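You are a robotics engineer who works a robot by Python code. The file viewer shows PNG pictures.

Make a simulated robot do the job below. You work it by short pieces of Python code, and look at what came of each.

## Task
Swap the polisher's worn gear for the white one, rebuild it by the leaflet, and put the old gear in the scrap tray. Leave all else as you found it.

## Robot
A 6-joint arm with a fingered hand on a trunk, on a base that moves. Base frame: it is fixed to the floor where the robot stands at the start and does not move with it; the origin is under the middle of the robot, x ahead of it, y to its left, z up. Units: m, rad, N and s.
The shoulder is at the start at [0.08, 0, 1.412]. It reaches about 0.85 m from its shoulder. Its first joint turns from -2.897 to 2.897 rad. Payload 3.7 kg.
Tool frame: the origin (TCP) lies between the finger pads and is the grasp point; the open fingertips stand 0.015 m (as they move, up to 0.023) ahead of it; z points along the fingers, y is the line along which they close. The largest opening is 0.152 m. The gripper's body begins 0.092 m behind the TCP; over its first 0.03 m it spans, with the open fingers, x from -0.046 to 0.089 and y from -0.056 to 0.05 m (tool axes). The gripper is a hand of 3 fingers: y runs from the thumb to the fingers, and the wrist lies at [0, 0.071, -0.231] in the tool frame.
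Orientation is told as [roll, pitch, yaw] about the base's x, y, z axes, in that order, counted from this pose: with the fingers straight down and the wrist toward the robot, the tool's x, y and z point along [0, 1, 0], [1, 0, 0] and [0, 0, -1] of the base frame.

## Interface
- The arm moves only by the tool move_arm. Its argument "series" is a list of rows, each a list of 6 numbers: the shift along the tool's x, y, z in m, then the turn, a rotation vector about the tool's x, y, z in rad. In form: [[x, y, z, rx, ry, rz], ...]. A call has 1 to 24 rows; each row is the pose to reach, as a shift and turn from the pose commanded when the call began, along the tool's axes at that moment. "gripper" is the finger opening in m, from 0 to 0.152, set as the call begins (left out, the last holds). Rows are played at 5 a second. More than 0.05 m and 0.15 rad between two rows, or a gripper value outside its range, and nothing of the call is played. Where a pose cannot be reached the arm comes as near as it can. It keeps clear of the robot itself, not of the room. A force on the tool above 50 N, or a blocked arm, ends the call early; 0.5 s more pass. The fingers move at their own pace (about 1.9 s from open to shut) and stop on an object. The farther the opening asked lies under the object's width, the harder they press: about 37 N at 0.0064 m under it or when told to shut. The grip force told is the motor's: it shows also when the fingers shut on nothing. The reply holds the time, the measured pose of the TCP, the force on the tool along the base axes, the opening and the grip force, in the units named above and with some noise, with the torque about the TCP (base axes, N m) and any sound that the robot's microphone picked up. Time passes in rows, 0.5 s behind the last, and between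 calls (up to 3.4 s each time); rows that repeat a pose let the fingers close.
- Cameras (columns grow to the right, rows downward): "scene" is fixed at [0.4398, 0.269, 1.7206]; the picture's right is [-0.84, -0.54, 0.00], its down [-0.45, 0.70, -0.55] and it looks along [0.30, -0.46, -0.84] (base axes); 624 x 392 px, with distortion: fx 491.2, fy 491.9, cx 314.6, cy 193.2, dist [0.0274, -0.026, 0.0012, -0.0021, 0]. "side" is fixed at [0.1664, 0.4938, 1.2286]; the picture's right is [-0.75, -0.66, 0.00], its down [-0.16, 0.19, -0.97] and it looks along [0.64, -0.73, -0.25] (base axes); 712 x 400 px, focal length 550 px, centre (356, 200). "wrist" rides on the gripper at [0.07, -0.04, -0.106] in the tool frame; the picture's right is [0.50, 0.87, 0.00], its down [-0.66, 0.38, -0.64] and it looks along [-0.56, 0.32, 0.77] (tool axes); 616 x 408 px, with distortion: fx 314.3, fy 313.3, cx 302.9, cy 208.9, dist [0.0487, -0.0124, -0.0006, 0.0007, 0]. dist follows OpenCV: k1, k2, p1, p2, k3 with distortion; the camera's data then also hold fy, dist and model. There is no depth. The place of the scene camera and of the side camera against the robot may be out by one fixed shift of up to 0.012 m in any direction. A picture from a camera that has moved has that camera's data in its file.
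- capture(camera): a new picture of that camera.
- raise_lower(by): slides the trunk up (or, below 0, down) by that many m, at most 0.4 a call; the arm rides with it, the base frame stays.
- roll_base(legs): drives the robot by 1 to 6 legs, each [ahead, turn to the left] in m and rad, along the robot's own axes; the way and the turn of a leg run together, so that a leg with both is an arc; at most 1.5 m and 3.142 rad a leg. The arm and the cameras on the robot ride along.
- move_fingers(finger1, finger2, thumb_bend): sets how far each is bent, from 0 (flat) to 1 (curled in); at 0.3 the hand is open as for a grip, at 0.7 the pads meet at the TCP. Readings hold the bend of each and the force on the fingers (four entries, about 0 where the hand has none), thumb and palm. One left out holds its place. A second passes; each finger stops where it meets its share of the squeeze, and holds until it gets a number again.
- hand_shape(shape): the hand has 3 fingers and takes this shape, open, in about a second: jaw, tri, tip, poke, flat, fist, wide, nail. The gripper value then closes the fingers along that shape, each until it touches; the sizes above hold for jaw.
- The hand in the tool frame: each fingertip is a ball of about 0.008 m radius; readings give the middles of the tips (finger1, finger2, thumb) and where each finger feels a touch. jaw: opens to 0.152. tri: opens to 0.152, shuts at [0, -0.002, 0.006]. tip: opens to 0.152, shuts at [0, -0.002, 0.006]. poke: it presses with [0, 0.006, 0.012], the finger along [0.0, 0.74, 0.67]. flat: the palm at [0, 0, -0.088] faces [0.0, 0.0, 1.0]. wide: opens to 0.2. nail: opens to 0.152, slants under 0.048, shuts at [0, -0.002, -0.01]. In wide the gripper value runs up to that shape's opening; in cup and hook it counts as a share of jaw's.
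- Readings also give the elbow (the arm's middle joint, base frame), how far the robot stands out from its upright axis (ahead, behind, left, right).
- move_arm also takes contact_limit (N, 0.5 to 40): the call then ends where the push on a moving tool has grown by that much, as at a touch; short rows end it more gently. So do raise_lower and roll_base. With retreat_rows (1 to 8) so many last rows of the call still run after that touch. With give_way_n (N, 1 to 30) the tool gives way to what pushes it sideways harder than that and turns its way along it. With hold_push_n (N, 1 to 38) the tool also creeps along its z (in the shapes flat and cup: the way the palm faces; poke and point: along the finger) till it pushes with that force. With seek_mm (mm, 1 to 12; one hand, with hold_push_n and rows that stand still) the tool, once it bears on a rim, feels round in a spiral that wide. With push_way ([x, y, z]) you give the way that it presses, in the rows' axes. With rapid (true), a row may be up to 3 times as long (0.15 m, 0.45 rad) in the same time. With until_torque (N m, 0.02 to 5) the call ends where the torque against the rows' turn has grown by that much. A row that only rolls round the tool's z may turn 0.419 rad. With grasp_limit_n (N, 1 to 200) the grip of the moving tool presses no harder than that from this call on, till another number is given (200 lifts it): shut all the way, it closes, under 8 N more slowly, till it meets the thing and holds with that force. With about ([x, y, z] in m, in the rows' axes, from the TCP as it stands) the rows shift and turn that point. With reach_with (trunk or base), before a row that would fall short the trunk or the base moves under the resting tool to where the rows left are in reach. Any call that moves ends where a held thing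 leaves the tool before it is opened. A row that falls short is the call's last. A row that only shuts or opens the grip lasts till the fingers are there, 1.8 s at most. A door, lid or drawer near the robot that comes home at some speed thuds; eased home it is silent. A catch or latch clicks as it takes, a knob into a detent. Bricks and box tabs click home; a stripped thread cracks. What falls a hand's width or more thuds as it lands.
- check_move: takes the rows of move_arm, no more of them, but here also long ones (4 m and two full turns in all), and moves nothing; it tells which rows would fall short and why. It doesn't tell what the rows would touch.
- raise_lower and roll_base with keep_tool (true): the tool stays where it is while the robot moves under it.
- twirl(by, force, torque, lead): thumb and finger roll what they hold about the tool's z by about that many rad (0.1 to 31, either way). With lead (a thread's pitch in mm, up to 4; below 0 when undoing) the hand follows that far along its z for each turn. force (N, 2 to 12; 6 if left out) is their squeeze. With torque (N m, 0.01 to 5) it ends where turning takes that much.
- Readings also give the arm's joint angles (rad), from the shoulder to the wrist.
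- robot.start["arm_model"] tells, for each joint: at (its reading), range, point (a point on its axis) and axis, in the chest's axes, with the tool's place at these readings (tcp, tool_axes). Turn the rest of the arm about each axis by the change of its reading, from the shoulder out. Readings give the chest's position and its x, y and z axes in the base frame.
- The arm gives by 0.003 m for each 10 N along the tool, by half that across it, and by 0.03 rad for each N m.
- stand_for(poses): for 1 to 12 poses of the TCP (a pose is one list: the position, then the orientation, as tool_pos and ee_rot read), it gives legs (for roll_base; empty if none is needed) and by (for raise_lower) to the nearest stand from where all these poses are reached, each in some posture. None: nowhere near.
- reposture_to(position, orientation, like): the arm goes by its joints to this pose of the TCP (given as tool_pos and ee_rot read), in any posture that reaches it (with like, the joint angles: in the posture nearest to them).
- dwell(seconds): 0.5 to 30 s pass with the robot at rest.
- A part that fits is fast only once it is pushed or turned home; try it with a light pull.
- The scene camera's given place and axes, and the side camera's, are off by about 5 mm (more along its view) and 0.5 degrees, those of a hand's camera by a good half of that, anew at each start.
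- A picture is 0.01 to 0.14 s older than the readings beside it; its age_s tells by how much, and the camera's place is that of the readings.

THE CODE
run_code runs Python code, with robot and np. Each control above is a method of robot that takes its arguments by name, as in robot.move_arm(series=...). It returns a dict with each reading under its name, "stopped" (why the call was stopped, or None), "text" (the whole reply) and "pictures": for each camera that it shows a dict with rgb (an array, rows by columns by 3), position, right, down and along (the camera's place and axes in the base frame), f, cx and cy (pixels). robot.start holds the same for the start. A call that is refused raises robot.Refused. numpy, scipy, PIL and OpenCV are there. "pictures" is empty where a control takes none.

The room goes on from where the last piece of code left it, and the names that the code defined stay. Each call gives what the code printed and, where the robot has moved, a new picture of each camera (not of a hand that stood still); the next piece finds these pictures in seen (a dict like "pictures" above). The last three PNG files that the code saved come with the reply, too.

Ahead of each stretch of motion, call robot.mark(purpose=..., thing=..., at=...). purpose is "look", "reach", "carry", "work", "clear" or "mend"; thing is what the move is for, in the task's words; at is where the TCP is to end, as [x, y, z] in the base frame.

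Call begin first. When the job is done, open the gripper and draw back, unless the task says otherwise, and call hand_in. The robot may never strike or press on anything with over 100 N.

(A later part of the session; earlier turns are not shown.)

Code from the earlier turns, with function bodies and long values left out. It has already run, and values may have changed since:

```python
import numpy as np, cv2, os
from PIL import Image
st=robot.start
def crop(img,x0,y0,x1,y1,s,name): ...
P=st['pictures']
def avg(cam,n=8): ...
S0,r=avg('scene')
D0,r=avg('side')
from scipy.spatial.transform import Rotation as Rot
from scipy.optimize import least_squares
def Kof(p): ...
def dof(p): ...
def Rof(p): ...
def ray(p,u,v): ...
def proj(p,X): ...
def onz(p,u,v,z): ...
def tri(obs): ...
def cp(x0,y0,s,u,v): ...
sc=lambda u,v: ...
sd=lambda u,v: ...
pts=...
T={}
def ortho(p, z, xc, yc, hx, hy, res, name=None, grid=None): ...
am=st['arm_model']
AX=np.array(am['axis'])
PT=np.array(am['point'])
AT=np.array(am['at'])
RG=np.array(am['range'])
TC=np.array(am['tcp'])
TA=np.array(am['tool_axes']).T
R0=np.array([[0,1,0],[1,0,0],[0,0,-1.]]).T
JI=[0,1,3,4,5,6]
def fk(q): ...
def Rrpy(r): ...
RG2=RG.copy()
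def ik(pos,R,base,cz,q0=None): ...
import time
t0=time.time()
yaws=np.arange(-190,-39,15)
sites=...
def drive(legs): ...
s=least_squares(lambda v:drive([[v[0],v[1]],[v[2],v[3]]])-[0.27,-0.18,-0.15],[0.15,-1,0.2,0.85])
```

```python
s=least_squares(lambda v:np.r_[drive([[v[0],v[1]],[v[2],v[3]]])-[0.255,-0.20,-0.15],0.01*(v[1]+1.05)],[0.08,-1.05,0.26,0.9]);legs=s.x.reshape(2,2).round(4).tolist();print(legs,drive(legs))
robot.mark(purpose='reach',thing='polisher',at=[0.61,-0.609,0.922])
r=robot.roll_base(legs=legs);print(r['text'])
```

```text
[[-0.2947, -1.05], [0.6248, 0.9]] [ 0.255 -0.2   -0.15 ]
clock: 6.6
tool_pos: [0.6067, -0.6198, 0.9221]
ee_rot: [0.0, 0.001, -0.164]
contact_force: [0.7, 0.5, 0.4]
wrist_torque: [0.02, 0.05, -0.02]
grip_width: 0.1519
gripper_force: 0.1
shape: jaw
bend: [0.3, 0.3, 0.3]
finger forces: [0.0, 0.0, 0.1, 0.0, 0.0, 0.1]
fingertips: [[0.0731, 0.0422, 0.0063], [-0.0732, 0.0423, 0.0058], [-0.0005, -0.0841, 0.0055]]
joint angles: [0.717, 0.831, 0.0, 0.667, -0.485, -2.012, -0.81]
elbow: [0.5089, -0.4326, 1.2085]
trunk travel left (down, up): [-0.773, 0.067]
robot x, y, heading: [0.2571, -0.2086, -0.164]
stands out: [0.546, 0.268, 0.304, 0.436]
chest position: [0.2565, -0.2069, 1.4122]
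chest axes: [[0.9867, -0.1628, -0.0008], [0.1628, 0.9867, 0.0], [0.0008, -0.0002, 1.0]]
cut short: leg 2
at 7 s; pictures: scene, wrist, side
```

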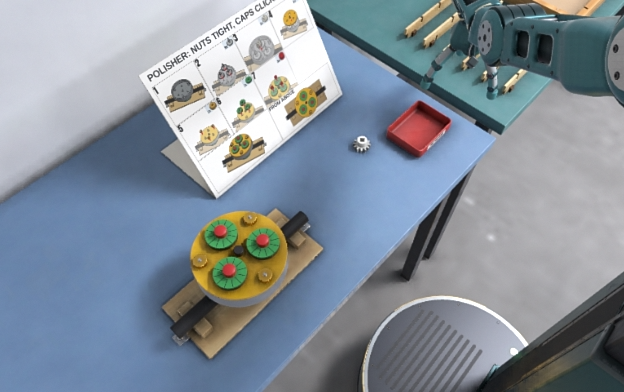

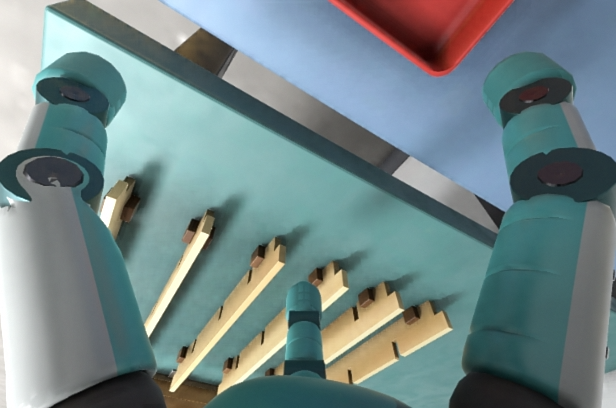

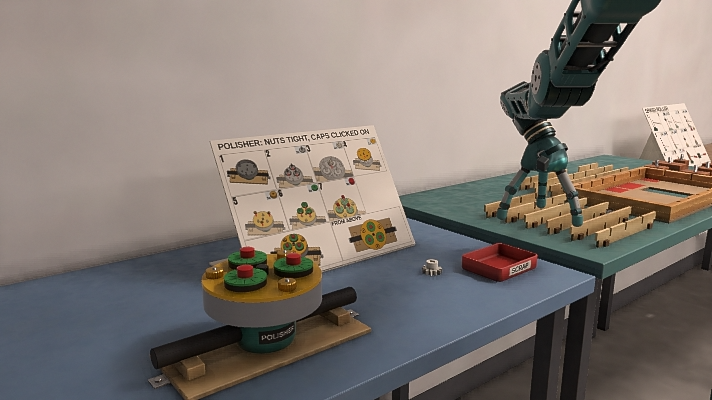

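```python
print(r['stopped'],[k for k in r.keys()])
LAST=r; LOG=[]
def Rz(yaw): return Rrpy([0,0,yaw])
CMD={'p':np.array(r['tool_pos'],float),'R':Rrpy(r['ee_rot'])}
def brief(r,tag=''):
    tips=np.array(r['fingertips'])
    print(tag,'t',r['clock'],'pos',r['tool_pos'],'rot',r['ee_rot'],'F',r['contact_force'],'T',r['wrist_torque'],'w',r['grip_width'],'g',r['gripper_force'],'ff',r['finger forces'],'stop',r['stopped'])
    known=('clock','tool_pos','ee_rot','contact_force','wrist_torque','grip_width','gripper_force','shape','bend','finger forces','fingertips','joint angles','elbow','trunk travel','robot x','stands out','chest')
    for l in r['text'].split('\n'):
        if not l.startswith(known): print('   >>',l)
def rows_for(poses):
    out=[]
    for p,R in poses:
        out.append(np.r_[CMD['R'].T@(np.array(p)-CMD['p']),Rot.from_matrix(CMD['R'].T@R).as_rotvec()].round(6).tolist())
    return out
def play(poses,tag='',quiet=False,**kw):
    global LAST
    r=robot.move_arm(series=rows_for(poses),**kw); LAST=r; LOG.append((tag,{k:v for k,v in r.items() if k!='pictures'}))
    if r['stopped'] or 'hold_push_n' in kw or 'give_way_n' in kw: sync(r)
    else: CMD['p']=np.array(poses[-1][0],float);CMD['R']=poses[-1][1]
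    if not quiet or r['stopped']: brief(r,tag)
    return r
def sync(r):
    CMD['p']=np.array(r['tool_pos'],float);CMD['R']=Rrpy(r['ee_rot'])
def yaw_of(R): return float(np.arctan2(R[1,1],R[0,1]))
def path(wps,yaw,vmax=0.04,wmax=0.13,rad=0.04,nmin=3,turn=(0.0,1.0),n=None):
    # polyline from the commanded pose with rounded corners, eased in and out; the hand turns on the way
    P=[CMD['p'].copy()]+[np.array(w,float) for w in wps]
    pts=[P[0]]
    for i in range(1,len(P)-1):
        a,b,c=P[i-1],P[i],P[i+1];la=np.linalg.norm(b-a);lc=np.linalg.norm(c-b)
        if la<1e-6 or lc<1e-6: continue
        ra=min(rad,la*0.5);rc=min(rad,lc*0.5)
        s0=b+(a-b)/la*ra;s1=b+(c-b)/lc*rc
        for t in np.linspace(0,1,12): pts.append((1-t)**2*s0+2*t*(1-t)*b+t*t*s1)
    pts.append(P[-1]);pts=np.array(pts)
    L=np.r_[0,np.cumsum(np.linalg.norm(np.diff(pts,axis=0),axis=1))]
    Rt=Rz(yaw) if np.isscalar(yaw) else yaw
    rv=Rot.from_matrix(Rt@CMD['R'].T).as_rotvec();ang=np.linalg.norm(rv)
    def ease(u,a=0.28):
        u=np.clip(u,0,1);v=1/(1-a)
        return np.where(u<a,v*u*u/(2*a),np.where(u>1-a,1-v*(1-u)**2/(2*a),v*(u-a/2)))
    if n is None: n=int(max(nmin,np.ceil(1.39*L[-1]/vmax),np.ceil(1.39*ang/wmax/(turn[1]-turn[0]))))
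    n=min(n,24)
    u=np.arange(1,n+1)/n;s=ease(u)*L[-1];w=ease((u-turn[0])/(turn[1]-turn[0]))
    return [(np.array([np.interp(si,L,pts[:,k]) for k in range(3)]),Rot.from_rotvec(rv*wi).as_matrix()@CMD['R']) for si,wi in zip(s,w)]
def chk(poses):
    c=robot.check_move(series=rows_for(poses));return c['text']
def hold(n=1): return [(CMD['p'].copy(),CMD['R'].copy())]*n
robot.mark(purpose='reach',thing='red cap',at=[0.739,-0.024,0.99])
r=robot.hand_shape(shape='tip');brief(r);print(r['fingertips'],r['bend'])
ps=path([[0.68,-0.2,1.0],[0.739,-0.024,1.0]],np.radians(-100),rad=0.15);print(len(ps));print(chk(ps))
```

```text
None ['stopped', 'text', 'clock', 'tool_pos', 'ee_rot', 'contact_force', 'wrist_torque', 'grip_width', 'gripper_force', 'shape', 'bend', 'finger forces', 'fingertips', 'joint angles', 'elbow', 'trunk travel left (down, up)', 'robot x, y, heading', 'stands out', 'chest position', 'chest axes', 'cut short', 'pictures']
 t 7.5 pos [0.6062, -0.6195, 0.9225] rot [0.0, 0.001, -0.163] F [-0.5, -0.8, -0.5] T [0.0, 0.01, -0.04] w 0.1519 g 0.0 ff [0.1, 0.1, 0.0, 0.0, 0.0, 0.0] stop None
[[0.0731, 0.0422, 0.0063], [-0.0732, 0.0423, 0.0058], [-0.0005, -0.0841, 0.0055]] [0.3, 0.3, 0.3]
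22
would fall short: row 2, 3, 4, 5, 6, 7, 8, 9, 10, 11, 12, 13, 14, 15, 16, 17, 18, 19, 20, 21, 22 (row 2: joint 5 at its end (1 is at the shoulder); short by 0.012 m and 0.017 rad; another posture of the arm reaches the last pose; with reach_with the robot looks for a place from which the rows are in reach)
fingertips at the last pose, as now bent (base frame): [[0.802, -0.078, 0.995], [0.658, -0.053, 0.995], [0.752, 0.059, 0.995]]
at 8 s; pictures: scene, wrist, side
```

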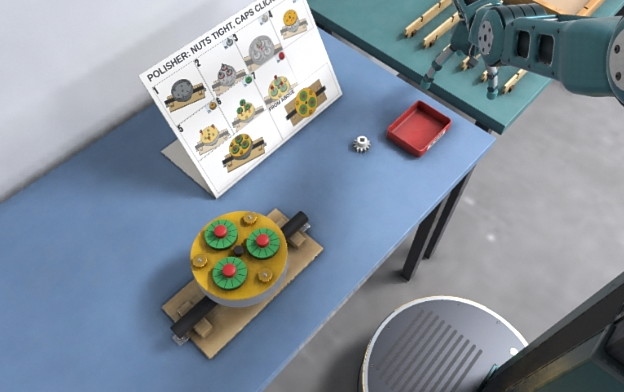

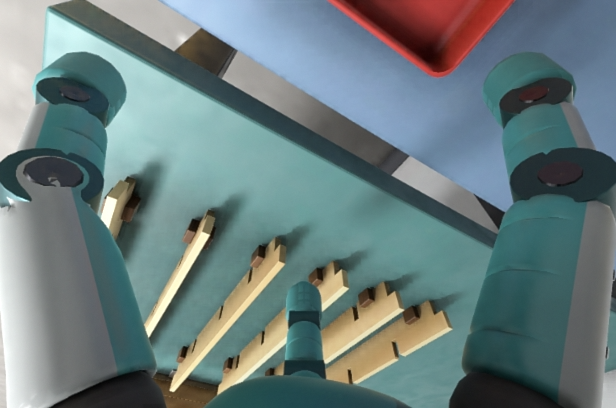

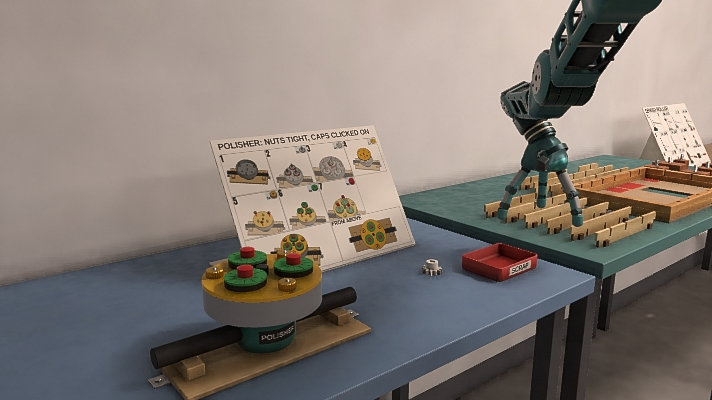

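```python
def basest(r=None):
    r=r or LAST
    c=r['chest position'];ax=np.array(r['chest axes']);return (c[0],c[1],float(np.arctan2(ax[0,1],ax[0,0]))),c[2]
LAST=r
def fkw(q,r=None):
    b,cz=basest(r);Rb=Rot.from_euler('z',b[2]).as_matrix();p,R,_=fk(q);return Rb@p+[b[0],b[1],cz],Rb@R
b,cz=basest();print(b,cz)
q0=np.array(r['joint angles']);print(fkw(q0)[0],r['tool_pos'])
tgt=np.array([0.739,-0.024,0.995]);yw=np.radians(-100)
q1,e=ik(tgt,Rz(yw),b,cz);print(q1,e)
N=22;ps=[]
u=np.arange(1,N+1)/N
def ease(u,a=0.25):
    u=np.clip(u,0,1);v=1/(1-a)
    return np.where(u<a,v*u*u/(2*a),np.where(u>1-a,1-v*(1-u)**2/(2*a),v*(u-a/2)))
d0=CMD['p']-fkw(q0)[0]
for s_ in ease(u):
    q=q0+(q1-q0)*s_; q[5]+=0.10*np.sin(np.pi*s_)**0.7
    p,R=fkw(q);ps.append((p+d0*(1-s_),R))
ps[-1]=(tgt,Rz(yw))
pp=[(CMD['p'],CMD['R'])]+ps
for i in range(1,len(pp)):
    print(pp[i][0],pp[i][1][:,2].round(2),round(np.linalg.norm(pp[i][0]-pp[i-1][0]),3),round(np.linalg.norm(Rot.from_matrix(pp[i][1]@pp[i-1][1].T).as_rotvec()),3))
print(chk(ps))
```

```text
(0.2571, -0.2067, -0.16281426879277494) 1.4126
[ 0.607  -0.6198  0.9239] [0.6062, -0.6195, 0.9225]
[-0.4742  0.4186  0.      1.7169  0.6133 -1.7279  2.2842] 1.3848901555436699e-08
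[ 0.6115 -0.6204  0.9216] [ 0.01 -0.02 -1.  ] 0.005 0.019
[ 0.6247 -0.6206  0.9207] [ 0.04 -0.05 -1.  ] 0.013 0.047
[ 0.6462 -0.6192  0.9202] [ 0.07 -0.11 -0.99] 0.021 0.075
[ 0.6752 -0.6147  0.9209] [ 0.13 -0.18 -0.98] 0.029 0.102
[ 0.7107 -0.605   0.9238] [ 0.19 -0.26 -0.95] 0.037 0.127
[ 0.7496 -0.588   0.9294] [ 0.25 -0.34 -0.9 ] 0.043 0.146
[ 0.7849 -0.5651  0.9366] [ 0.31 -0.41 -0.86] 0.043 0.145
[ 0.8149 -0.5369  0.9442] [ 0.35 -0.46 -0.82] 0.042 0.141
[ 0.8393 -0.504   0.9516] [ 0.37 -0.49 -0.79] 0.042 0.137
[ 0.8579 -0.4669  0.958 ] [ 0.39 -0.51 -0.77] 0.042 0.134
[ 0.8706 -0.426   0.9632] [ 0.39 -0.51 -0.77] 0.043 0.132
[ 0.8775 -0.3817  0.9671] [ 0.38 -0.49 -0.78] 0.045 0.131
[ 0.8783 -0.3346  0.9699] [ 0.37 -0.46 -0.81] 0.047 0.13
[ 0.8731 -0.2852  0.972 ] [ 0.34 -0.42 -0.84] 0.05 0.129
[ 0.8617 -0.2341  0.974 ] [ 0.31 -0.36 -0.88] 0.052 0.13
[ 0.8439 -0.1822  0.9764] [ 0.26 -0.28 -0.92] 0.055 0.131
[ 0.8202 -0.1318  0.98  ] [ 0.2  -0.2  -0.96] 0.056 0.129
[ 0.7954 -0.0907  0.9842] [ 0.14 -0.12 -0.98] 0.048 0.109
[ 0.773  -0.0601  0.9884] [ 0.09 -0.07 -0.99] 0.038 0.086
[ 0.7552 -0.0393  0.992 ] [ 0.04 -0.03 -1.  ] 0.028 0.062
[ 0.7435 -0.0275  0.9943] [ 0.01 -0.01 -1.  ] 0.017 0.038
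[ 0.739 -0.024  0.995] [ 0.  0. -1.] 0.006 0.013
every row is in reach
fingertips at the last pose, as now bent (base frame): [[0.802, -0.078, 0.99], [0.658, -0.053, 0.99], [0.752, 0.059, 0.99]]
at 8 s; pictures: scene, wrist, side
```

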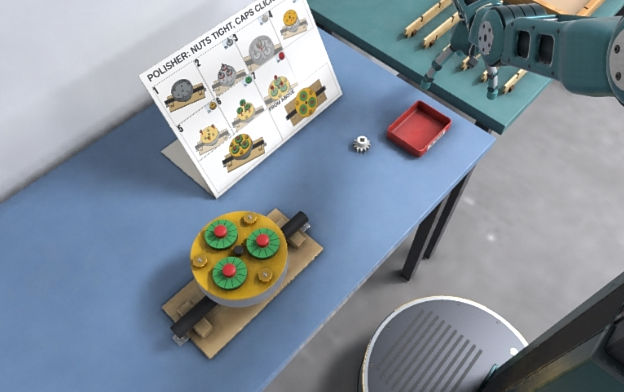

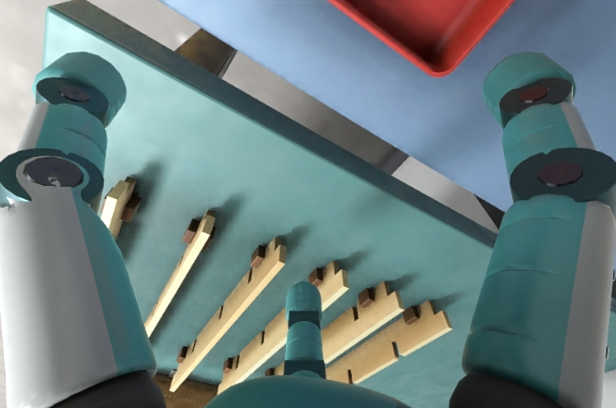

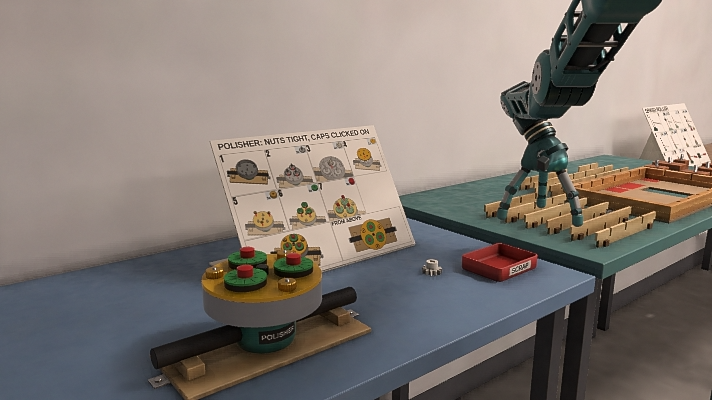

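```python
def leanpath(A,bulge):
    ps=path([[0.68+bulge,-0.40,0.93],[0.739,-0.17,0.995],tgt],yw,rad=0.2,turn=(0,0.75),n=24)
    out=[]
    sh=np.array([b[0]+0.08*np.cos(b[2]),b[1]+0.08*np.sin(b[2])])
    for i,(p,R) in enumerate(ps):
        u=(i+1)/24; az=np.arctan2(p[1]-sh[1],p[0]-sh[0]); axis=np.array([np.sin(az),-np.cos(az),0])
        t=A*np.sin(np.pi*min(1,u/0.9))**1.2 if u<0.9 else 0
        out.append((p,Rot.from_rotvec(axis*t).as_matrix()@R))
    return out
for A,bu in [(0.25,0.04),(0.35,0.04),(0.35,0.07)]:
    ps=leanpath(A,bu);q=q0.copy();mq=[];es=[]
    for p,R in ps:
        q,e=ik(p,R,b,cz,q);mq.append(q[5]);es.append(e)
    pp=[(CMD['p'],CMD['R'])]+ps
    print(A,bu,np.round(mq,2),max(es),max(np.linalg.norm(pp[i][0]-pp[i-1][0]) for i in range(1,25)),max(np.linalg.norm(Rot.from_matrix(pp[i][1]@pp[i-1][1].T).as_rotvec()) for i in range(1,25)))
```

```text
0.25 0.04 [-2.01 -2.01 -2.01 -2.01 -2.01 -2.01 -2.01 -2.01 -2.01 -2.01 -2.01 -2.01 -2.01 -2.01 -1.94 -1.89 -1.84 -1.81 -1.79 -1.77 -1.76 -1.75 -1.73 -1.73] 0.07428029306366407 0.03632256423592749 0.1267029225783483
0.35 0.04 [-2.01 -2.01 -2.01 -2.01 -2.01 -2.01 -2.01 -2.01 -2.01 -2.01 -2.01 -2.01 -2.01 -1.96 -1.89 -1.84 -1.81 -1.78 -1.77 -1.76 -1.76 -1.75 -1.73 -1.73] 0.05740385642211861 0.03632256423592749 0.13102439689918974
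0.35 0.07 [-2.01 -2.01 -2.01 -2.01 -2.01 -2.01 -2.01 -2.01 -2.01 -2.01 -2.01 -2.01 -2.01 -1.94 -1.89 -1.84 -1.81 -1.78 -1.77 -1.76 -1.76 -1.75 -1.73 -1.73] 0.05264121371349645 0.03688994177152272 0.13111536951680158
at 8 s; pictures: none, as the robot has not moved
```

```python
yaws=np.arange(80,211,15)
print('          ',yaws)
for nm,pos in sites.items():
    s=''
    for yw_ in yaws:
        q,e=ik(pos,Rrpy([0,0,np.radians(yw_)]),b,cz)
        s+=(' %4.1f'%q[3] if e<5e-4 and q[6]<0 else '    .')+('!' if e<5e-4 and q[5]<-1.9 else ' ')
    print('%10s'%nm,s)
def sim(ps):
    b,cz=basest();q=np.array(LAST['joint angles']);Q=[];es=[]
    for p,R in ps:
        q,e=ik(p,R,b,cz,q);Q.append(q);es.append(e)
    pp=[(CMD['p'],CMD['R'])]+ps;Q=np.array(Q)
    print('n',len(ps),'err',round(max(es),4),'q6min',Q[:,5].min().round(2),'q7',Q[:,6].min().round(2),Q[:,6].max().round(2),'elbow',Q[:,3].min().round(2),'step',round(max(np.linalg.norm(pp[i][0]-pp[i-1][0]) for i in range(1,len(pp))),3),round(max(np.linalg.norm(Rot.from_matrix(pp[i][1]@pp[i-1][1].T).as_rotvec()) for i in range(1,len(pp))),3))
    return Q,es
ps=path([[0.70,-0.48,0.922],[0.739,-0.20,0.995],tgt],np.radians(135),rad=0.2,n=24);Q,es=sim(ps);print(np.round(es,3))
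```

```text
[ 80  95 110 125 140 155 170 185 200]
    farnut     .     .     .     .   0.7   0.9   1.0   1.1   1.1 
 farnut_up     .     .   0.5   0.8   1.0   1.1   1.2   1.3   1.3 
nearnut_up     .     .     .   1.5!  1.6   1.7   1.8   1.8   1.9 
      capA     .   0.5   0.8   1.0   1.1   1.2   1.3   1.4     . 
    capBup     .     .     .   1.5!  1.6   1.7   1.8   1.8     . 
       mid   0.4   0.7   0.9   1.0   1.1   1.3   1.3   1.4   1.4 
       lid   0.7   0.9   1.0   1.1   1.2   1.2     .     .     . 
     lidup   1.3!  1.4   1.5   1.6   1.7   1.7     .     .     . 
        p1   1.5!  1.6   1.6   1.7   1.7   1.8   1.8     .     . 
      p1up     .     .   2.0   2.0   2.1   2.1   2.1     .     . 
        p3   1.6   1.7   1.7   1.7   1.8     .     .     .     . 
      gear   1.0   1.1   1.2   1.2   1.3     .     .     .     . 
      tray   1.2   1.3   1.4   1.4     .     .     .     .     . 
n 24 err 0.0243 q6min -2.01 q7 -2.05 -0.81 elbow 0.66 step 0.036 0.146
[0.    0.002 0.005 0.008 0.012 0.014 0.017 0.02  0.022 0.024 0.024 0.024 0.023 0.021 0.018 0.014 0.007 0.    0.    0.    0.    0.    0.    0.   ]
at 8 s; pictures: none, as the robot has not moved
```

```python
def lean(ps,A,u1=0.85):
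    b,cz=basest();sh=np.array([b[0]+0.08*np.cos(b[2]),b[1]+0.08*np.sin(b[2])]);out=[]
    for i,(p,R) in enumerate(ps):
        u=(i+1)/len(ps); az=np.arctan2(p[1]-sh[1],p[0]-sh[0]); axis=np.array([np.sin(az),-np.cos(az),0])
        t=A*np.sin(np.pi*u/u1) if u<u1 else 0
        out.append((p,Rot.from_rotvec(axis*t).as_matrix()@R))
    return out
ok=False
for A in (0.18,0.22,0.26,0.3):
    ps=lean(path([[0.70,-0.48,0.922],[0.739,-0.20,0.995],tgt],np.radians(133),rad=0.2,n=24),A,0.9);Q,es=sim(ps)
    pp=[(CMD['p'],CMD['R'])]+ps
    mx=max(np.linalg.norm(Rot.from_matrix(pp[i][1]@pp[i-1][1].T).as_rotvec()) for i in range(1,25))
    if max(es)<0.001 and mx<0.1495: ok=True;break
c=chk(ps);print(A,ok,c)
if ok and c.startswith('every row'):
    robot.mark(purpose='reach',thing='red cap',at=tgt.tolist())
    r=play(ps,'to capB',gripper=0.04);print(r['fingertips'],r['joint angles'],r['chest position'])
```

```text
n 24 err 0.013 q6min -2.01 q7 -2.02 -0.81 elbow 0.71 step 0.036 0.145
n 24 err 0.0123 q6min -2.01 q7 -2.02 -0.81 elbow 0.72 step 0.036 0.145
n 24 err 0.0118 q6min -2.01 q7 -2.02 -0.81 elbow 0.73 step 0.036 0.146
n 24 err 0.0109 q6min -2.01 q7 -2.02 -0.81 elbow 0.74 step 0.036 0.147
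0.3 False would fall short: row 2, 3, 4, 5, 6, 7, 8, 9, 10, 11, 12, 13, 14, 15, 16, 17, 18, 19, 20, 21, 22, 23, 24 (row 2: joint 5 at its end (1 is at the shoulder); short by 0.01 m and 0.07 rad; another posture of the arm reaches the last pose; with reach_with the robot looks for a place from which the rows are in reach)
fingertips at the last pose, as now bent (base frame): [[0.656, -0.043, 0.99], [0.762, 0.056, 0.99], [0.795, -0.085, 0.99]]
at 8 s; pictures: scene, wrist, side
```

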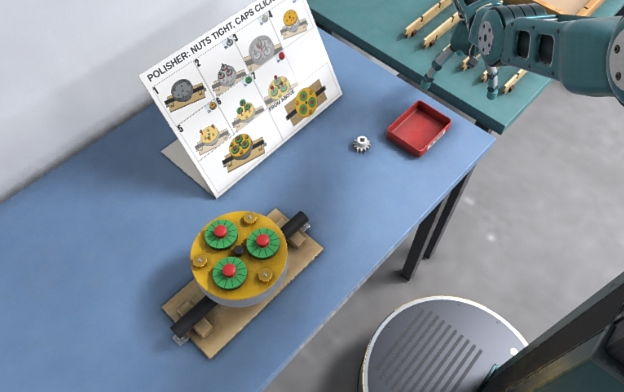

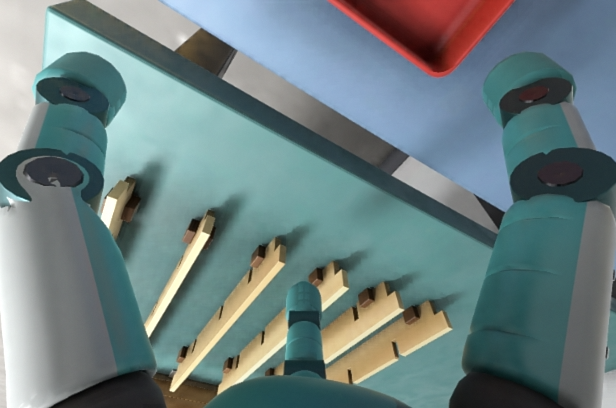

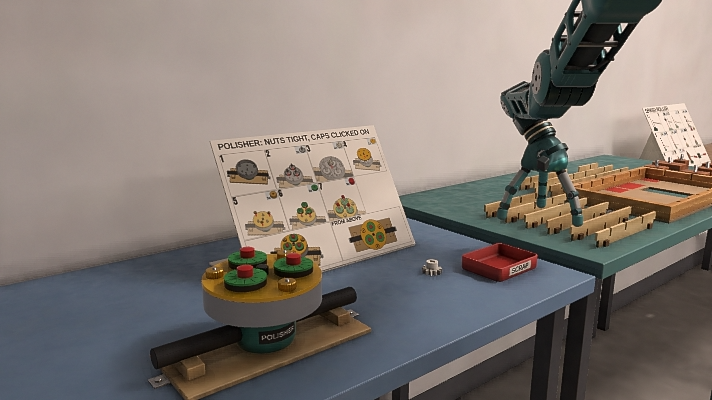

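```python
def jpath(tgt,yaw,N,bump=0.05,a=0.22,show=False):
    b,cz=basest();q0=np.array(LAST['joint angles']);q1,e=ik(tgt,Rz(yaw),b,cz)
    d0=CMD['p']-fkw(q0)[0];ps=[]
    for s_ in ease(np.arange(1,N+1)/N,a):
        q=q0+(q1-q0)*s_; q[5]+=bump*np.sin(np.pi*s_)**0.7
        p,R=fkw(q);ps.append((p+d0*(1-s_),R))
    ps[-1]=(np.array(tgt),Rz(yaw))
    pp=[(CMD['p'],CMD['R'])]+ps
    if show:
      for i in range(1,len(pp)):
        print(pp[i][0],pp[i][1][:,2].round(2),round(np.linalg.norm(pp[i][0]-pp[i-1][0]),3),round(np.linalg.norm(Rot.from_matrix(pp[i][1]@pp[i-1][1].T).as_rotvec()),3))
    return ps
ps=jpath(tgt,np.radians(140),24,0.03,0.15,True);print(chk(ps))
```

```text
[ 0.6115 -0.6175  0.9222] [ 0.01 -0.   -1.  ] 0.005 0.02
[ 0.6252 -0.6099  0.9226] [ 0.02 -0.   -1.  ] 0.016 0.056
[ 0.6473 -0.5959  0.9234] [ 0.03  0.   -1.  ] 0.026 0.092
[ 0.6757 -0.5743  0.925 ] [ 0.05  0.01 -1.  ] 0.036 0.126
[ 0.7032 -0.5491  0.927 ] [ 0.07  0.02 -1.  ] 0.037 0.132
[ 0.7281 -0.5217  0.9293] [ 0.08  0.04 -1.  ] 0.037 0.132
[ 0.7503 -0.4923  0.9319] [ 0.09  0.05 -0.99] 0.037 0.132
[ 0.7696 -0.4613  0.9347] [ 0.09  0.06 -0.99] 0.037 0.132
[ 0.7859 -0.429   0.9378] [ 0.09  0.08 -0.99] 0.036 0.131
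[ 0.7991 -0.3958  0.9412] [ 0.09  0.09 -0.99] 0.036 0.131
[ 0.8093 -0.362   0.9447] [ 0.08  0.1  -0.99] 0.035 0.13
[ 0.8164 -0.3279  0.9484] [ 0.07  0.11 -0.99] 0.035 0.13
[ 0.8205 -0.2937  0.9523] [ 0.06  0.11 -0.99] 0.035 0.129
[ 0.8217 -0.2599  0.9563] [ 0.05  0.11 -0.99] 0.034 0.129
[ 0.82   -0.2267  0.9605] [ 0.04  0.11 -0.99] 0.034 0.128
[ 0.8157 -0.1943  0.9649] [ 0.03  0.1  -0.99] 0.033 0.127
[ 0.8089 -0.1629  0.9694] [ 0.02  0.09 -1.  ] 0.032 0.126
[ 0.7997 -0.1328  0.974 ] [ 0.01  0.08 -1.  ] 0.032 0.125
[ 0.7883 -0.1041  0.9788] [ 0.    0.06 -1.  ] 0.031 0.125
[ 0.775  -0.0771  0.9837] [-0.    0.04 -1.  ] 0.031 0.124
[ 0.7606 -0.053   0.9886] [-0.    0.03 -1.  ] 0.028 0.116
[ 0.7491 -0.0364  0.9922] [-0.    0.01 -1.  ] 0.02 0.084
[ 0.7417 -0.027   0.9943] [ 0.  0. -1.] 0.012 0.05
[ 0.739 -0.024  0.995] [ 0.  0. -1.] 0.004 0.016
every row is in reach
fingertips at the last pose, as now bent (base frame): [[0.659, -0.053, 0.99], [0.752, 0.059, 0.99], [0.802, -0.078, 0.99]]
at 8 s; pictures: scene, wrist, side
```

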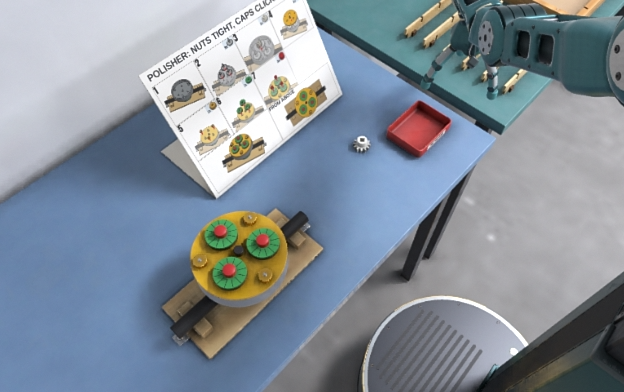

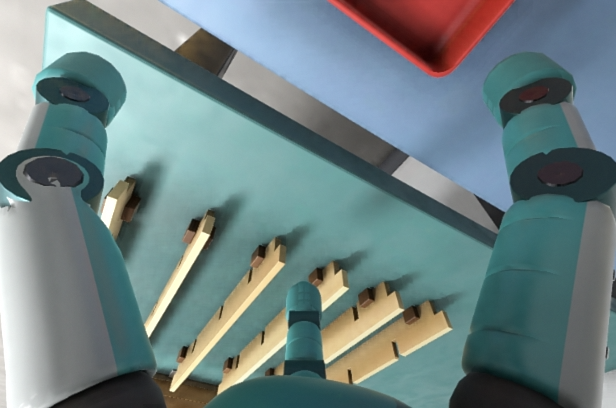

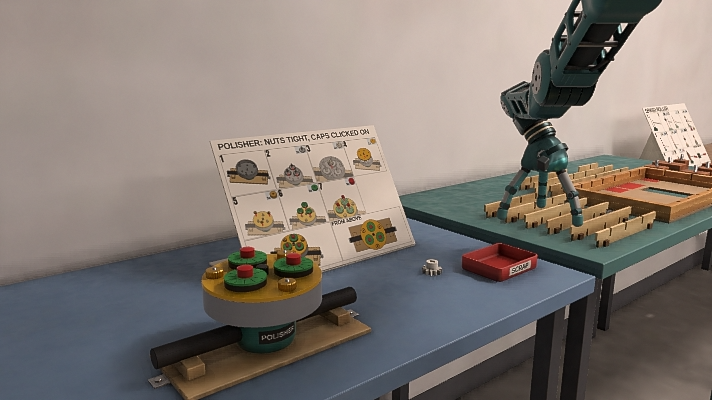

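```python
robot.mark(purpose='reach',thing='red cap',at=tgt.tolist())
r=play(ps,'to capB',gripper=0.04);print(r['fingertips'],r['joint angles'],r['chest position'])
VIEWS={}
def look(name,n=4,cams=('wrist',)):
    for c in cams:
        ims=[];pos=[];Rs=[]
        for i in range(n):
            p=robot.capture(camera=c)['pictures'][c];ims.append(p['rgb'].astype(np.float32));pos.append(p['position']);Rs.append(Rof(p))
        q=dict(p);q['rgb']=np.clip(np.mean(ims,0)+0.5,0,255).astype(np.uint8);q['position']=np.mean(pos,0);Rm=Rot.from_matrix(np.array(Rs)).mean().as_matrix()
        q['right'],q['down'],q['along']=Rm;q['psd']=np.std(pos,0);q['tool']=(np.array(LAST['tool_pos']),Rrpy(LAST['ee_rot']));q['cmd']=(CMD['p'].copy(),CMD['R'].copy())
        VIEWS[name if c=='wrist' else name+'_'+c]=q
    return VIEWS.get(name)
W=look('w1');print(W['position'],W['psd'],Rof(W))
Image.fromarray(W['rgb']).resize((1232,816),Image.LANCZOS).save('a.png')
```

```text
to capB t 12.7 pos [0.7371, -0.0252, 0.9957] rot [0.004, 0.001, 2.441] F [0.3, 0.0, 0.5] T [-0.02, -0.04, 0.0] w 0.038 g 0.0 ff [0.0, 0.0, 0.0, 0.0, 0.0, 0.1] stop None
   >> joints allow a turn about the tool's z of: [0.349, -0.873]
[[0.0242, 0.0139, 0.0057], [-0.0236, 0.0133, 0.0067], [-0.001, -0.0279, 0.0064]] [-0.77, 0.457, 0.0, 1.658, -0.698, -1.829, -2.121] [0.2574, -0.2063, 1.4126]
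[ 0.7232 -0.1041  1.1028] [0. 0. 0.] [[-0.9844  0.176   0.0001]
 [ 0.135   0.755   0.6417]
 [ 0.1128  0.6317 -0.767 ]]
at 13 s; pictures: scene, wrist, side, a.png
```

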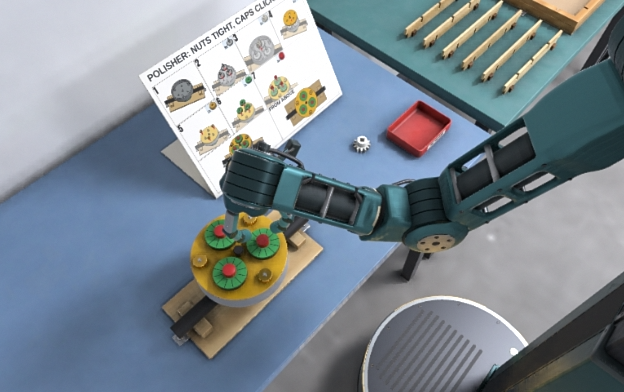

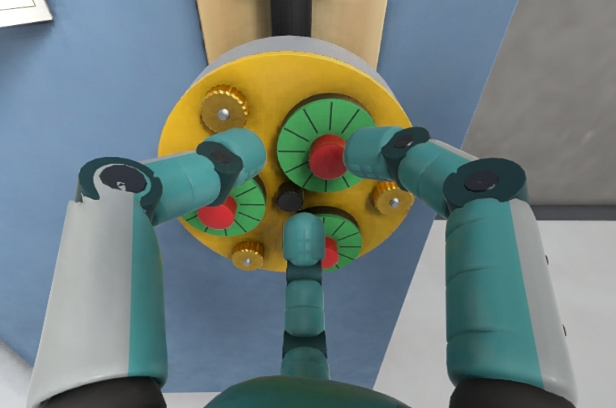

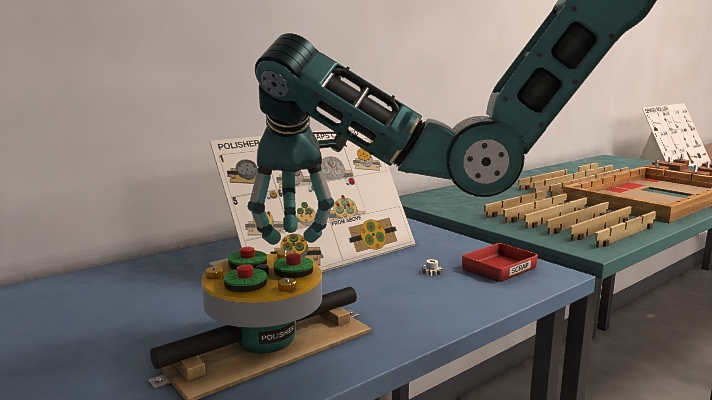

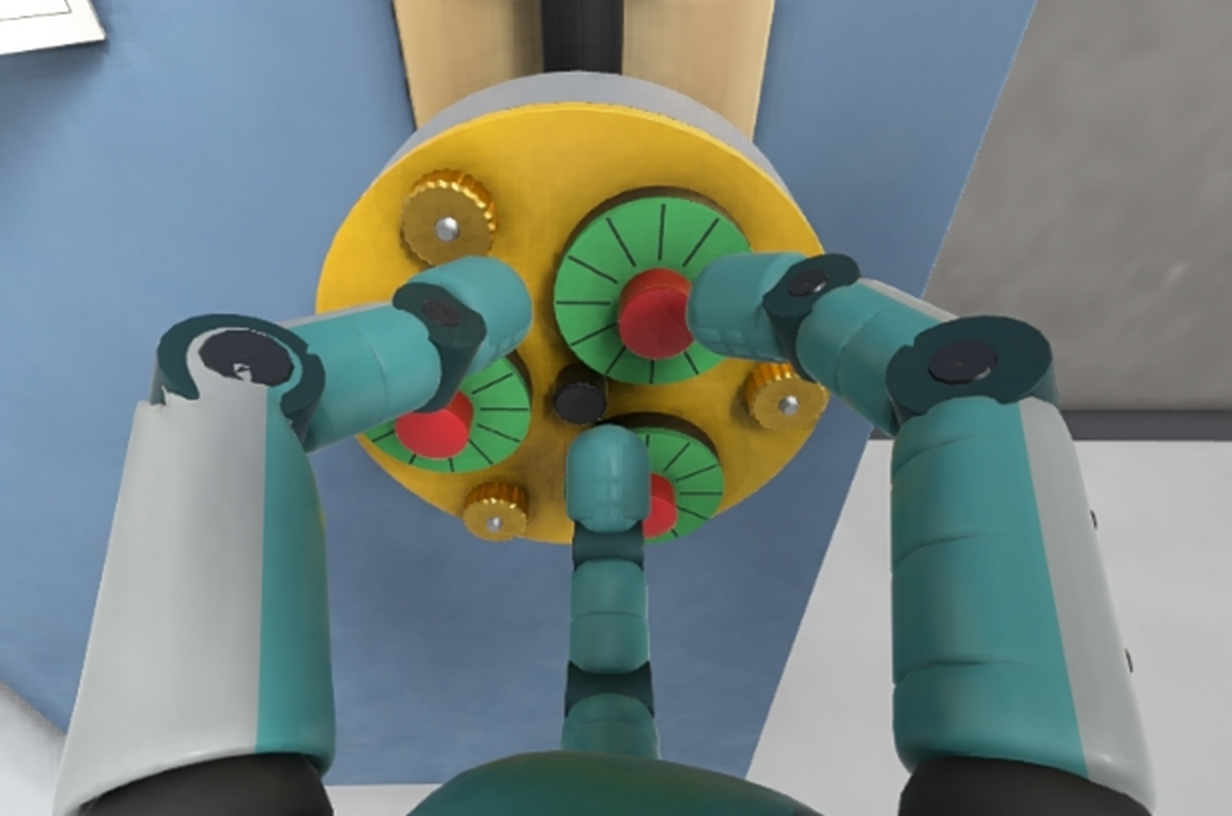

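```python
w2=lambda u,v: cp(0,0,2,u,v)
obs={'nut3':w2(448,229),'nut1':w2(494,523),'nut2':w2(789,405),'knob':w2(579,402),'capB':w2(654,324),'capA':w2(433,428)}
for k,uv in obs.items():
    print(k,'fixed',T[k],'wrist on same z',onz(W,*uv,T[k][2]),'tri',tri([(W,*uv),(D0,*pts[k][1]),(S0,*pts[k][0])]))
# camera in the tool, from the readings
for p,rr in [(P['wrist'],st),(W,LAST)]:
    Rt=Rrpy(rr['ee_rot']);print(Rt.T@(p['position']-np.array(rr['tool_pos'])),(Rof(p)@Rt).round(4).tolist())
crop(W['rgb'],150,25,430,285,4,'a.png')
```

```text
nut3 fixed [ 0.7913 -0.0539  0.9336] wrist on same z [ 0.7794 -0.0404  0.9336] tri (array([ 0.7812, -0.0457,  0.9417]), [0.005003698833447962, 0.00327137238922686, 0.007001078878378426])
nut1 fixed [0.8126 0.0634 0.9342] wrist on same z [0.8026 0.0814 0.9342] tri (array([0.8024, 0.0696, 0.9427]), [0.004448891929816012, 0.0037761972629557616, 0.006488331383411398])
nut2 fixed [0.6999 0.0243 0.9353] wrist on same z [0.6857 0.039  0.9353] tri (array([0.6919, 0.03  , 0.9436]), [0.004312894148216921, 0.004145341759542142, 0.0055307653566459706])
knob fixed [0.7694 0.0115 0.9332] wrist on same z [0.7561 0.0267 0.9332] tri (array([0.7592, 0.0184, 0.9418]), [0.005031696402404304, 0.0043707156110341224, 0.006809960880369559])
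capB fixed [ 0.7387 -0.0236  0.9473] wrist on same z [ 0.7264 -0.0084  0.9473] tri (array([ 0.7299, -0.0161,  0.956 ]), [0.004192539366986613, 0.004206819214268091, 0.006081812110994741])
capA fixed [0.8129 0.0032 0.9473] wrist on same z [0.8024 0.0181 0.9473] tri (array([0.8029, 0.0102, 0.9549]), [0.004744794594578686, 0.0033760403527763306, 0.00664808946292942])
[ 0.0709 -0.0401 -0.1057] [[0.4992, 0.8664, 0.0013], [-0.6627, 0.3828, -0.6438], [-0.5583, 0.3205, 0.7653]]
[ 0.0697 -0.0403 -0.1068] [[0.5001, 0.866, 0.001], [-0.6616, 0.3828, -0.6447], [-0.5587, 0.3217, 0.7644]]
at 13 s; pictures: a.png
```

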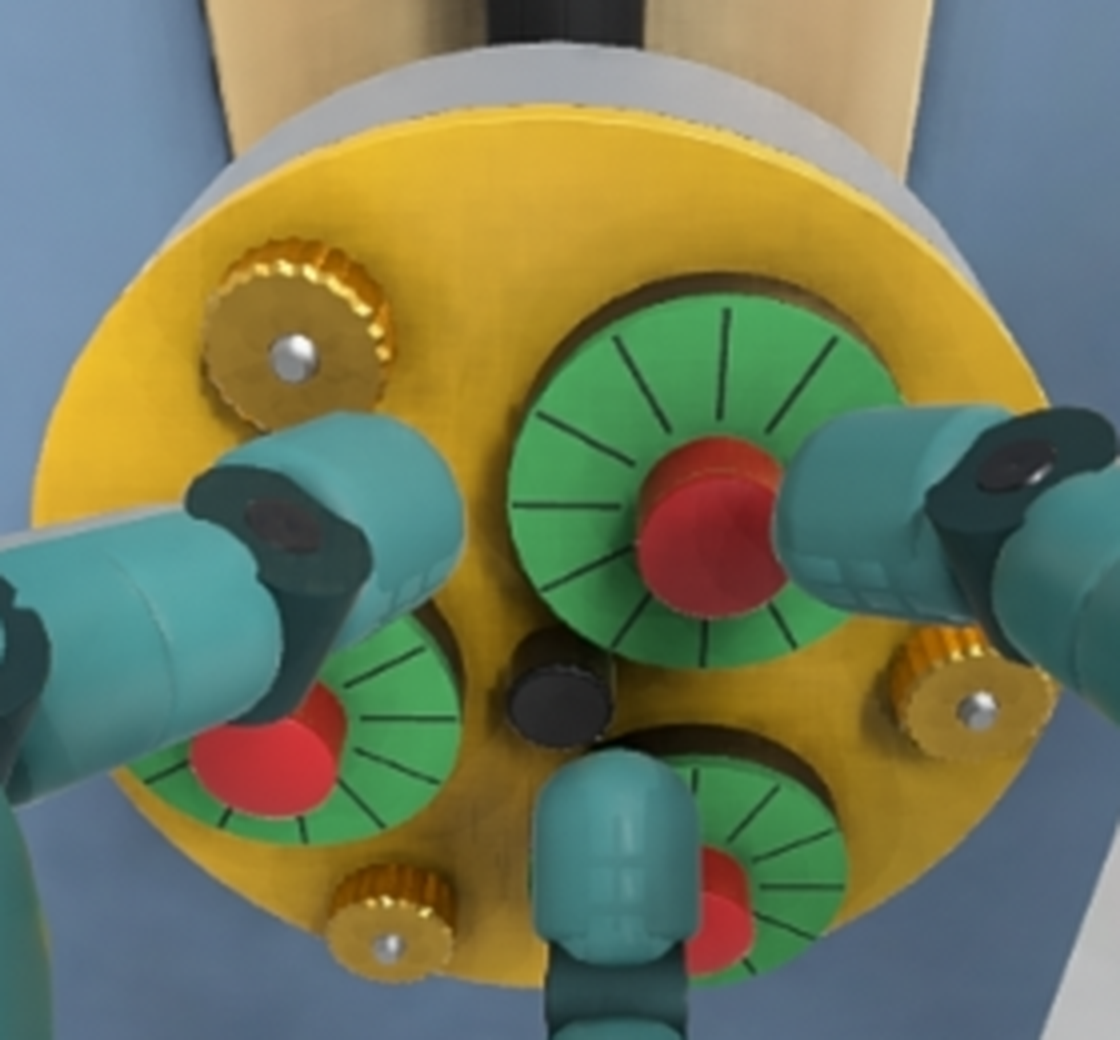

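```python
CT=np.array([0.0697,-0.0402,-0.106]); CT=np.array([0.08*np.cos(np.pi/6)*1.0075,-0.0403,-0.106])
a40=np.radians(40);RC=np.array([[0.5,np.sqrt(3)/2,0],[-np.cos(a40)*np.sqrt(3)/2,np.cos(a40)*0.5,-np.sin(a40)],[-np.sin(a40)*np.sqrt(3)/2,np.sin(a40)*0.5,np.cos(a40)]])
def tool_from_cam(p):
    Rt=Rof(p).T@RC;U,_,Vt=np.linalg.svd(Rt);Rt=U@Vt
    return np.array(p['position'])-Rt@CT,Rt
for p in (P['wrist'],W):
    a,Rt=tool_from_cam(p);print(a,Rot.from_matrix(Rt@R0.T).as_euler('xyz'))
def adj(p,d,local):
    q=dict(p);R=Rof(p)
    q['position']=np.array(p['position'])+(R.T@d[:3] if local else d[:3]);R2=Rot.from_rotvec(d[3:6]).as_matrix()@R
    q['right'],q['down'],q['along']=R2;return q
OBS=[]  # (view key, feature, u, v, sigma)
VIEWS['S0']=S0;VIEWS['D0']=D0
for k,(a_,b_) in pts.items():
    OBS.append(('S0',k,*a_,0.5));OBS.append(('D0',k,*b_,0.5))
c4=lambda u,v: cp(150,25,4,u,v)
for k,uv in {'nut3':c4(294,358),'nut1':c4(388,947),'nut2':c4(978,711),'knob':c4(559,706),'capB':c4(715,546),'capA':c4(264,757)}.items(): OBS.append(('w1',k,*uv,0.6))
CAL={'S':np.zeros(6),'D':np.zeros(6),'W':np.zeros(6)}
def kind(k): return 'S' if k.startswith('S') or k.endswith('_scene') else 'D' if k.startswith('D') or k.endswith('_side') else 'W'
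def cal(k,C=None):
    C=C or CAL;kk=kind(k);return adj(VIEWS[k],C[kk],kk=='W')
KNOWN={}
def ba():
    names=sorted(set(o[1] for o in OBS));x0=np.r_[np.zeros(21),np.concatenate([T[n] for n in names])]
    def f(x):
        C={'S':x[0:6].copy(),'D':x[6:12].copy(),'W':x[12:18]};C['S'][:3]+=x[18:21];C['D'][:3]+=x[18:21]
        X=dict(zip(names,x[21:].reshape(-1,3)));cams={k:cal(k,C) for k in set(o[0] for o in OBS)}
        res=[(proj(cams[k],X[n])[0]-[u,v])/s for k,n,u,v,s in OBS]
        pr=[x[0:3]/0.004,x[3:6]/0.007,x[6:9]/0.004,x[9:12]/0.007,x[12:15]/0.002,x[15:18]/0.004,x[18:21]/0.008]
        kn=[(X[n]-v)/s for n,(v,s) in KNOWN.items() if n in X]
        return np.concatenate(res+pr+kn)
    s=least_squares(f,x0,x_scale=0.001,loss='soft_l1');x=s.x
    CAL['S']=x[0:6].copy();CAL['D']=x[6:12].copy();CAL['W']=x[12:18].copy();CAL['S'][:3]+=x[18:21];CAL['D'][:3]+=x[18:21]
    cov=np.linalg.inv(s.jac.T@s.jac);sg=np.sqrt(np.diag(cov))
    print(CAL,'cost',s.cost,'Wsig',sg[12:18])
    for i,n in enumerate(names): T[n]=x[21+3*i:24+3*i];print('%8s'%n,T[n],sg[21+3*i:24+3*i])
    rs=s.fun[:2*len(OBS)].reshape(-1,2)
    print('large',[(o[0],o[1],r_.round(1).tolist()) for o,r_ in zip(OBS,rs) if np.abs(r_).max()>2])
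ba()
```

```text
[ 0.4121 -0.3506  0.9219] [0.0003 0.0005 0.0002]
[ 0.7373 -0.0249  0.9967] [0.0013 0.0006 2.4411]
{'S': array([-0.0043,  0.0025,  0.0012,  0.0064, -0.0025,  0.0028]), 'D': array([-0.0019, -0.0001,  0.0007, -0.0023, -0.0016, -0.0039]), 'W': array([-0.0002, -0.0001,  0.    , -0.0002, -0.0002,  0.    ])} cost 5.942016092122092 Wsig [0.002  0.002  0.002  0.0039 0.0039 0.0038]
 board_f [0.7159 0.1768 0.8217] [0.0028 0.0034 0.0041]
 board_r [ 0.6606 -0.1139  0.823 ] [0.0027 0.0029 0.0046]
    capA [0.7986 0.0115 0.9556] [0.0024 0.0024 0.003 ]
    capB [ 0.7254 -0.0142  0.9561] [0.0021 0.0023 0.003 ]
    capC [0.7389 0.0623 0.9569] [0.0024 0.0028 0.003 ]
    gear [ 0.7304 -0.3917  0.8375] [0.0036 0.0056 0.0057]
    knob [0.7546 0.02   0.9422] [0.0022 0.0025 0.003 ]
   leafR [ 0.8533 -0.5093  0.816 ] [0.0054 0.0081 0.007 ]
  leafTL [ 1.0658 -0.1178  1.0804] [0.006  0.0034 0.0037]
    nut1 [0.7982 0.0711 0.9435] [0.0024 0.0027 0.003 ]
    nut2 [0.6877 0.0321 0.9434] [0.0022 0.0026 0.0029]
    nut3 [ 0.7768 -0.0441  0.9427] [0.0023 0.0022 0.0033]
   tray1 [ 0.6019 -0.4349  0.8391] [0.0035 0.0059 0.0057]
   tray2 [ 0.6948 -0.4487  0.8414] [0.0037 0.0063 0.0059]
   tray3 [ 0.6733 -0.5677  0.8427] [0.0041 0.0081 0.0065]
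   tray4 [ 0.5815 -0.5541  0.8412] [0.0037 0.0075 0.0063]
large [('D0', 'knob', [2.3, 0.0])]
at 13 s; pictures: none, as the robot has not moved
```

```python
def pose_now(r=None):
    p=None
    if r is not None and 'wrist' in r.get('pictures',{}): p=r['pictures']['wrist']
    if p is None: p=robot.capture(camera='wrist')['pictures']['wrist']
    return tool_from_cam(p)
def sync(r=None):
    CMD['p'],CMD['R']=pose_now(r)
def where(tag=''):
    a,Rt=pose_now();e=Rot.from_matrix(Rt@R0.T).as_euler('xyz');print(tag,'true',a,e,'yaw deg %.1f'%np.degrees(e[2]),'minus cmd',(a-CMD['p'])*1000);return a,Rt
sync()
Y=np.radians(165)
robot.mark(purpose='reach',thing='red cap',at=[0.7254,-0.0142,0.976])
ps=path([[0.7254,-0.0142,0.976]],Y)
r=play(ps,'above capB');where()
W=look('w2');crop(W['rgb'],130,10,450,310,4,'a.png')
```

```text
above capB t 14.2 pos [0.7256, -0.0134, 0.9756] rot [-0.003, 0.003, 2.885] F [-0.4, 0.2, 0.2] T [0.0, -0.03, 0.01] w 0.038 g 0.1 ff [0.0, 0.0, 0.0, 0.0, 0.0, 0.0] stop None
   >> joints allow a turn about the tool's z of: [0.873, -0.524]
 true [ 0.726  -0.0136  0.975 ] [-0.0046  0.0035  2.8845] yaw deg 165.3 minus cmd [ 0.552   0.6303 -1.0184]
at 14 s; pictures: scene, wrist, side, a.png
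```

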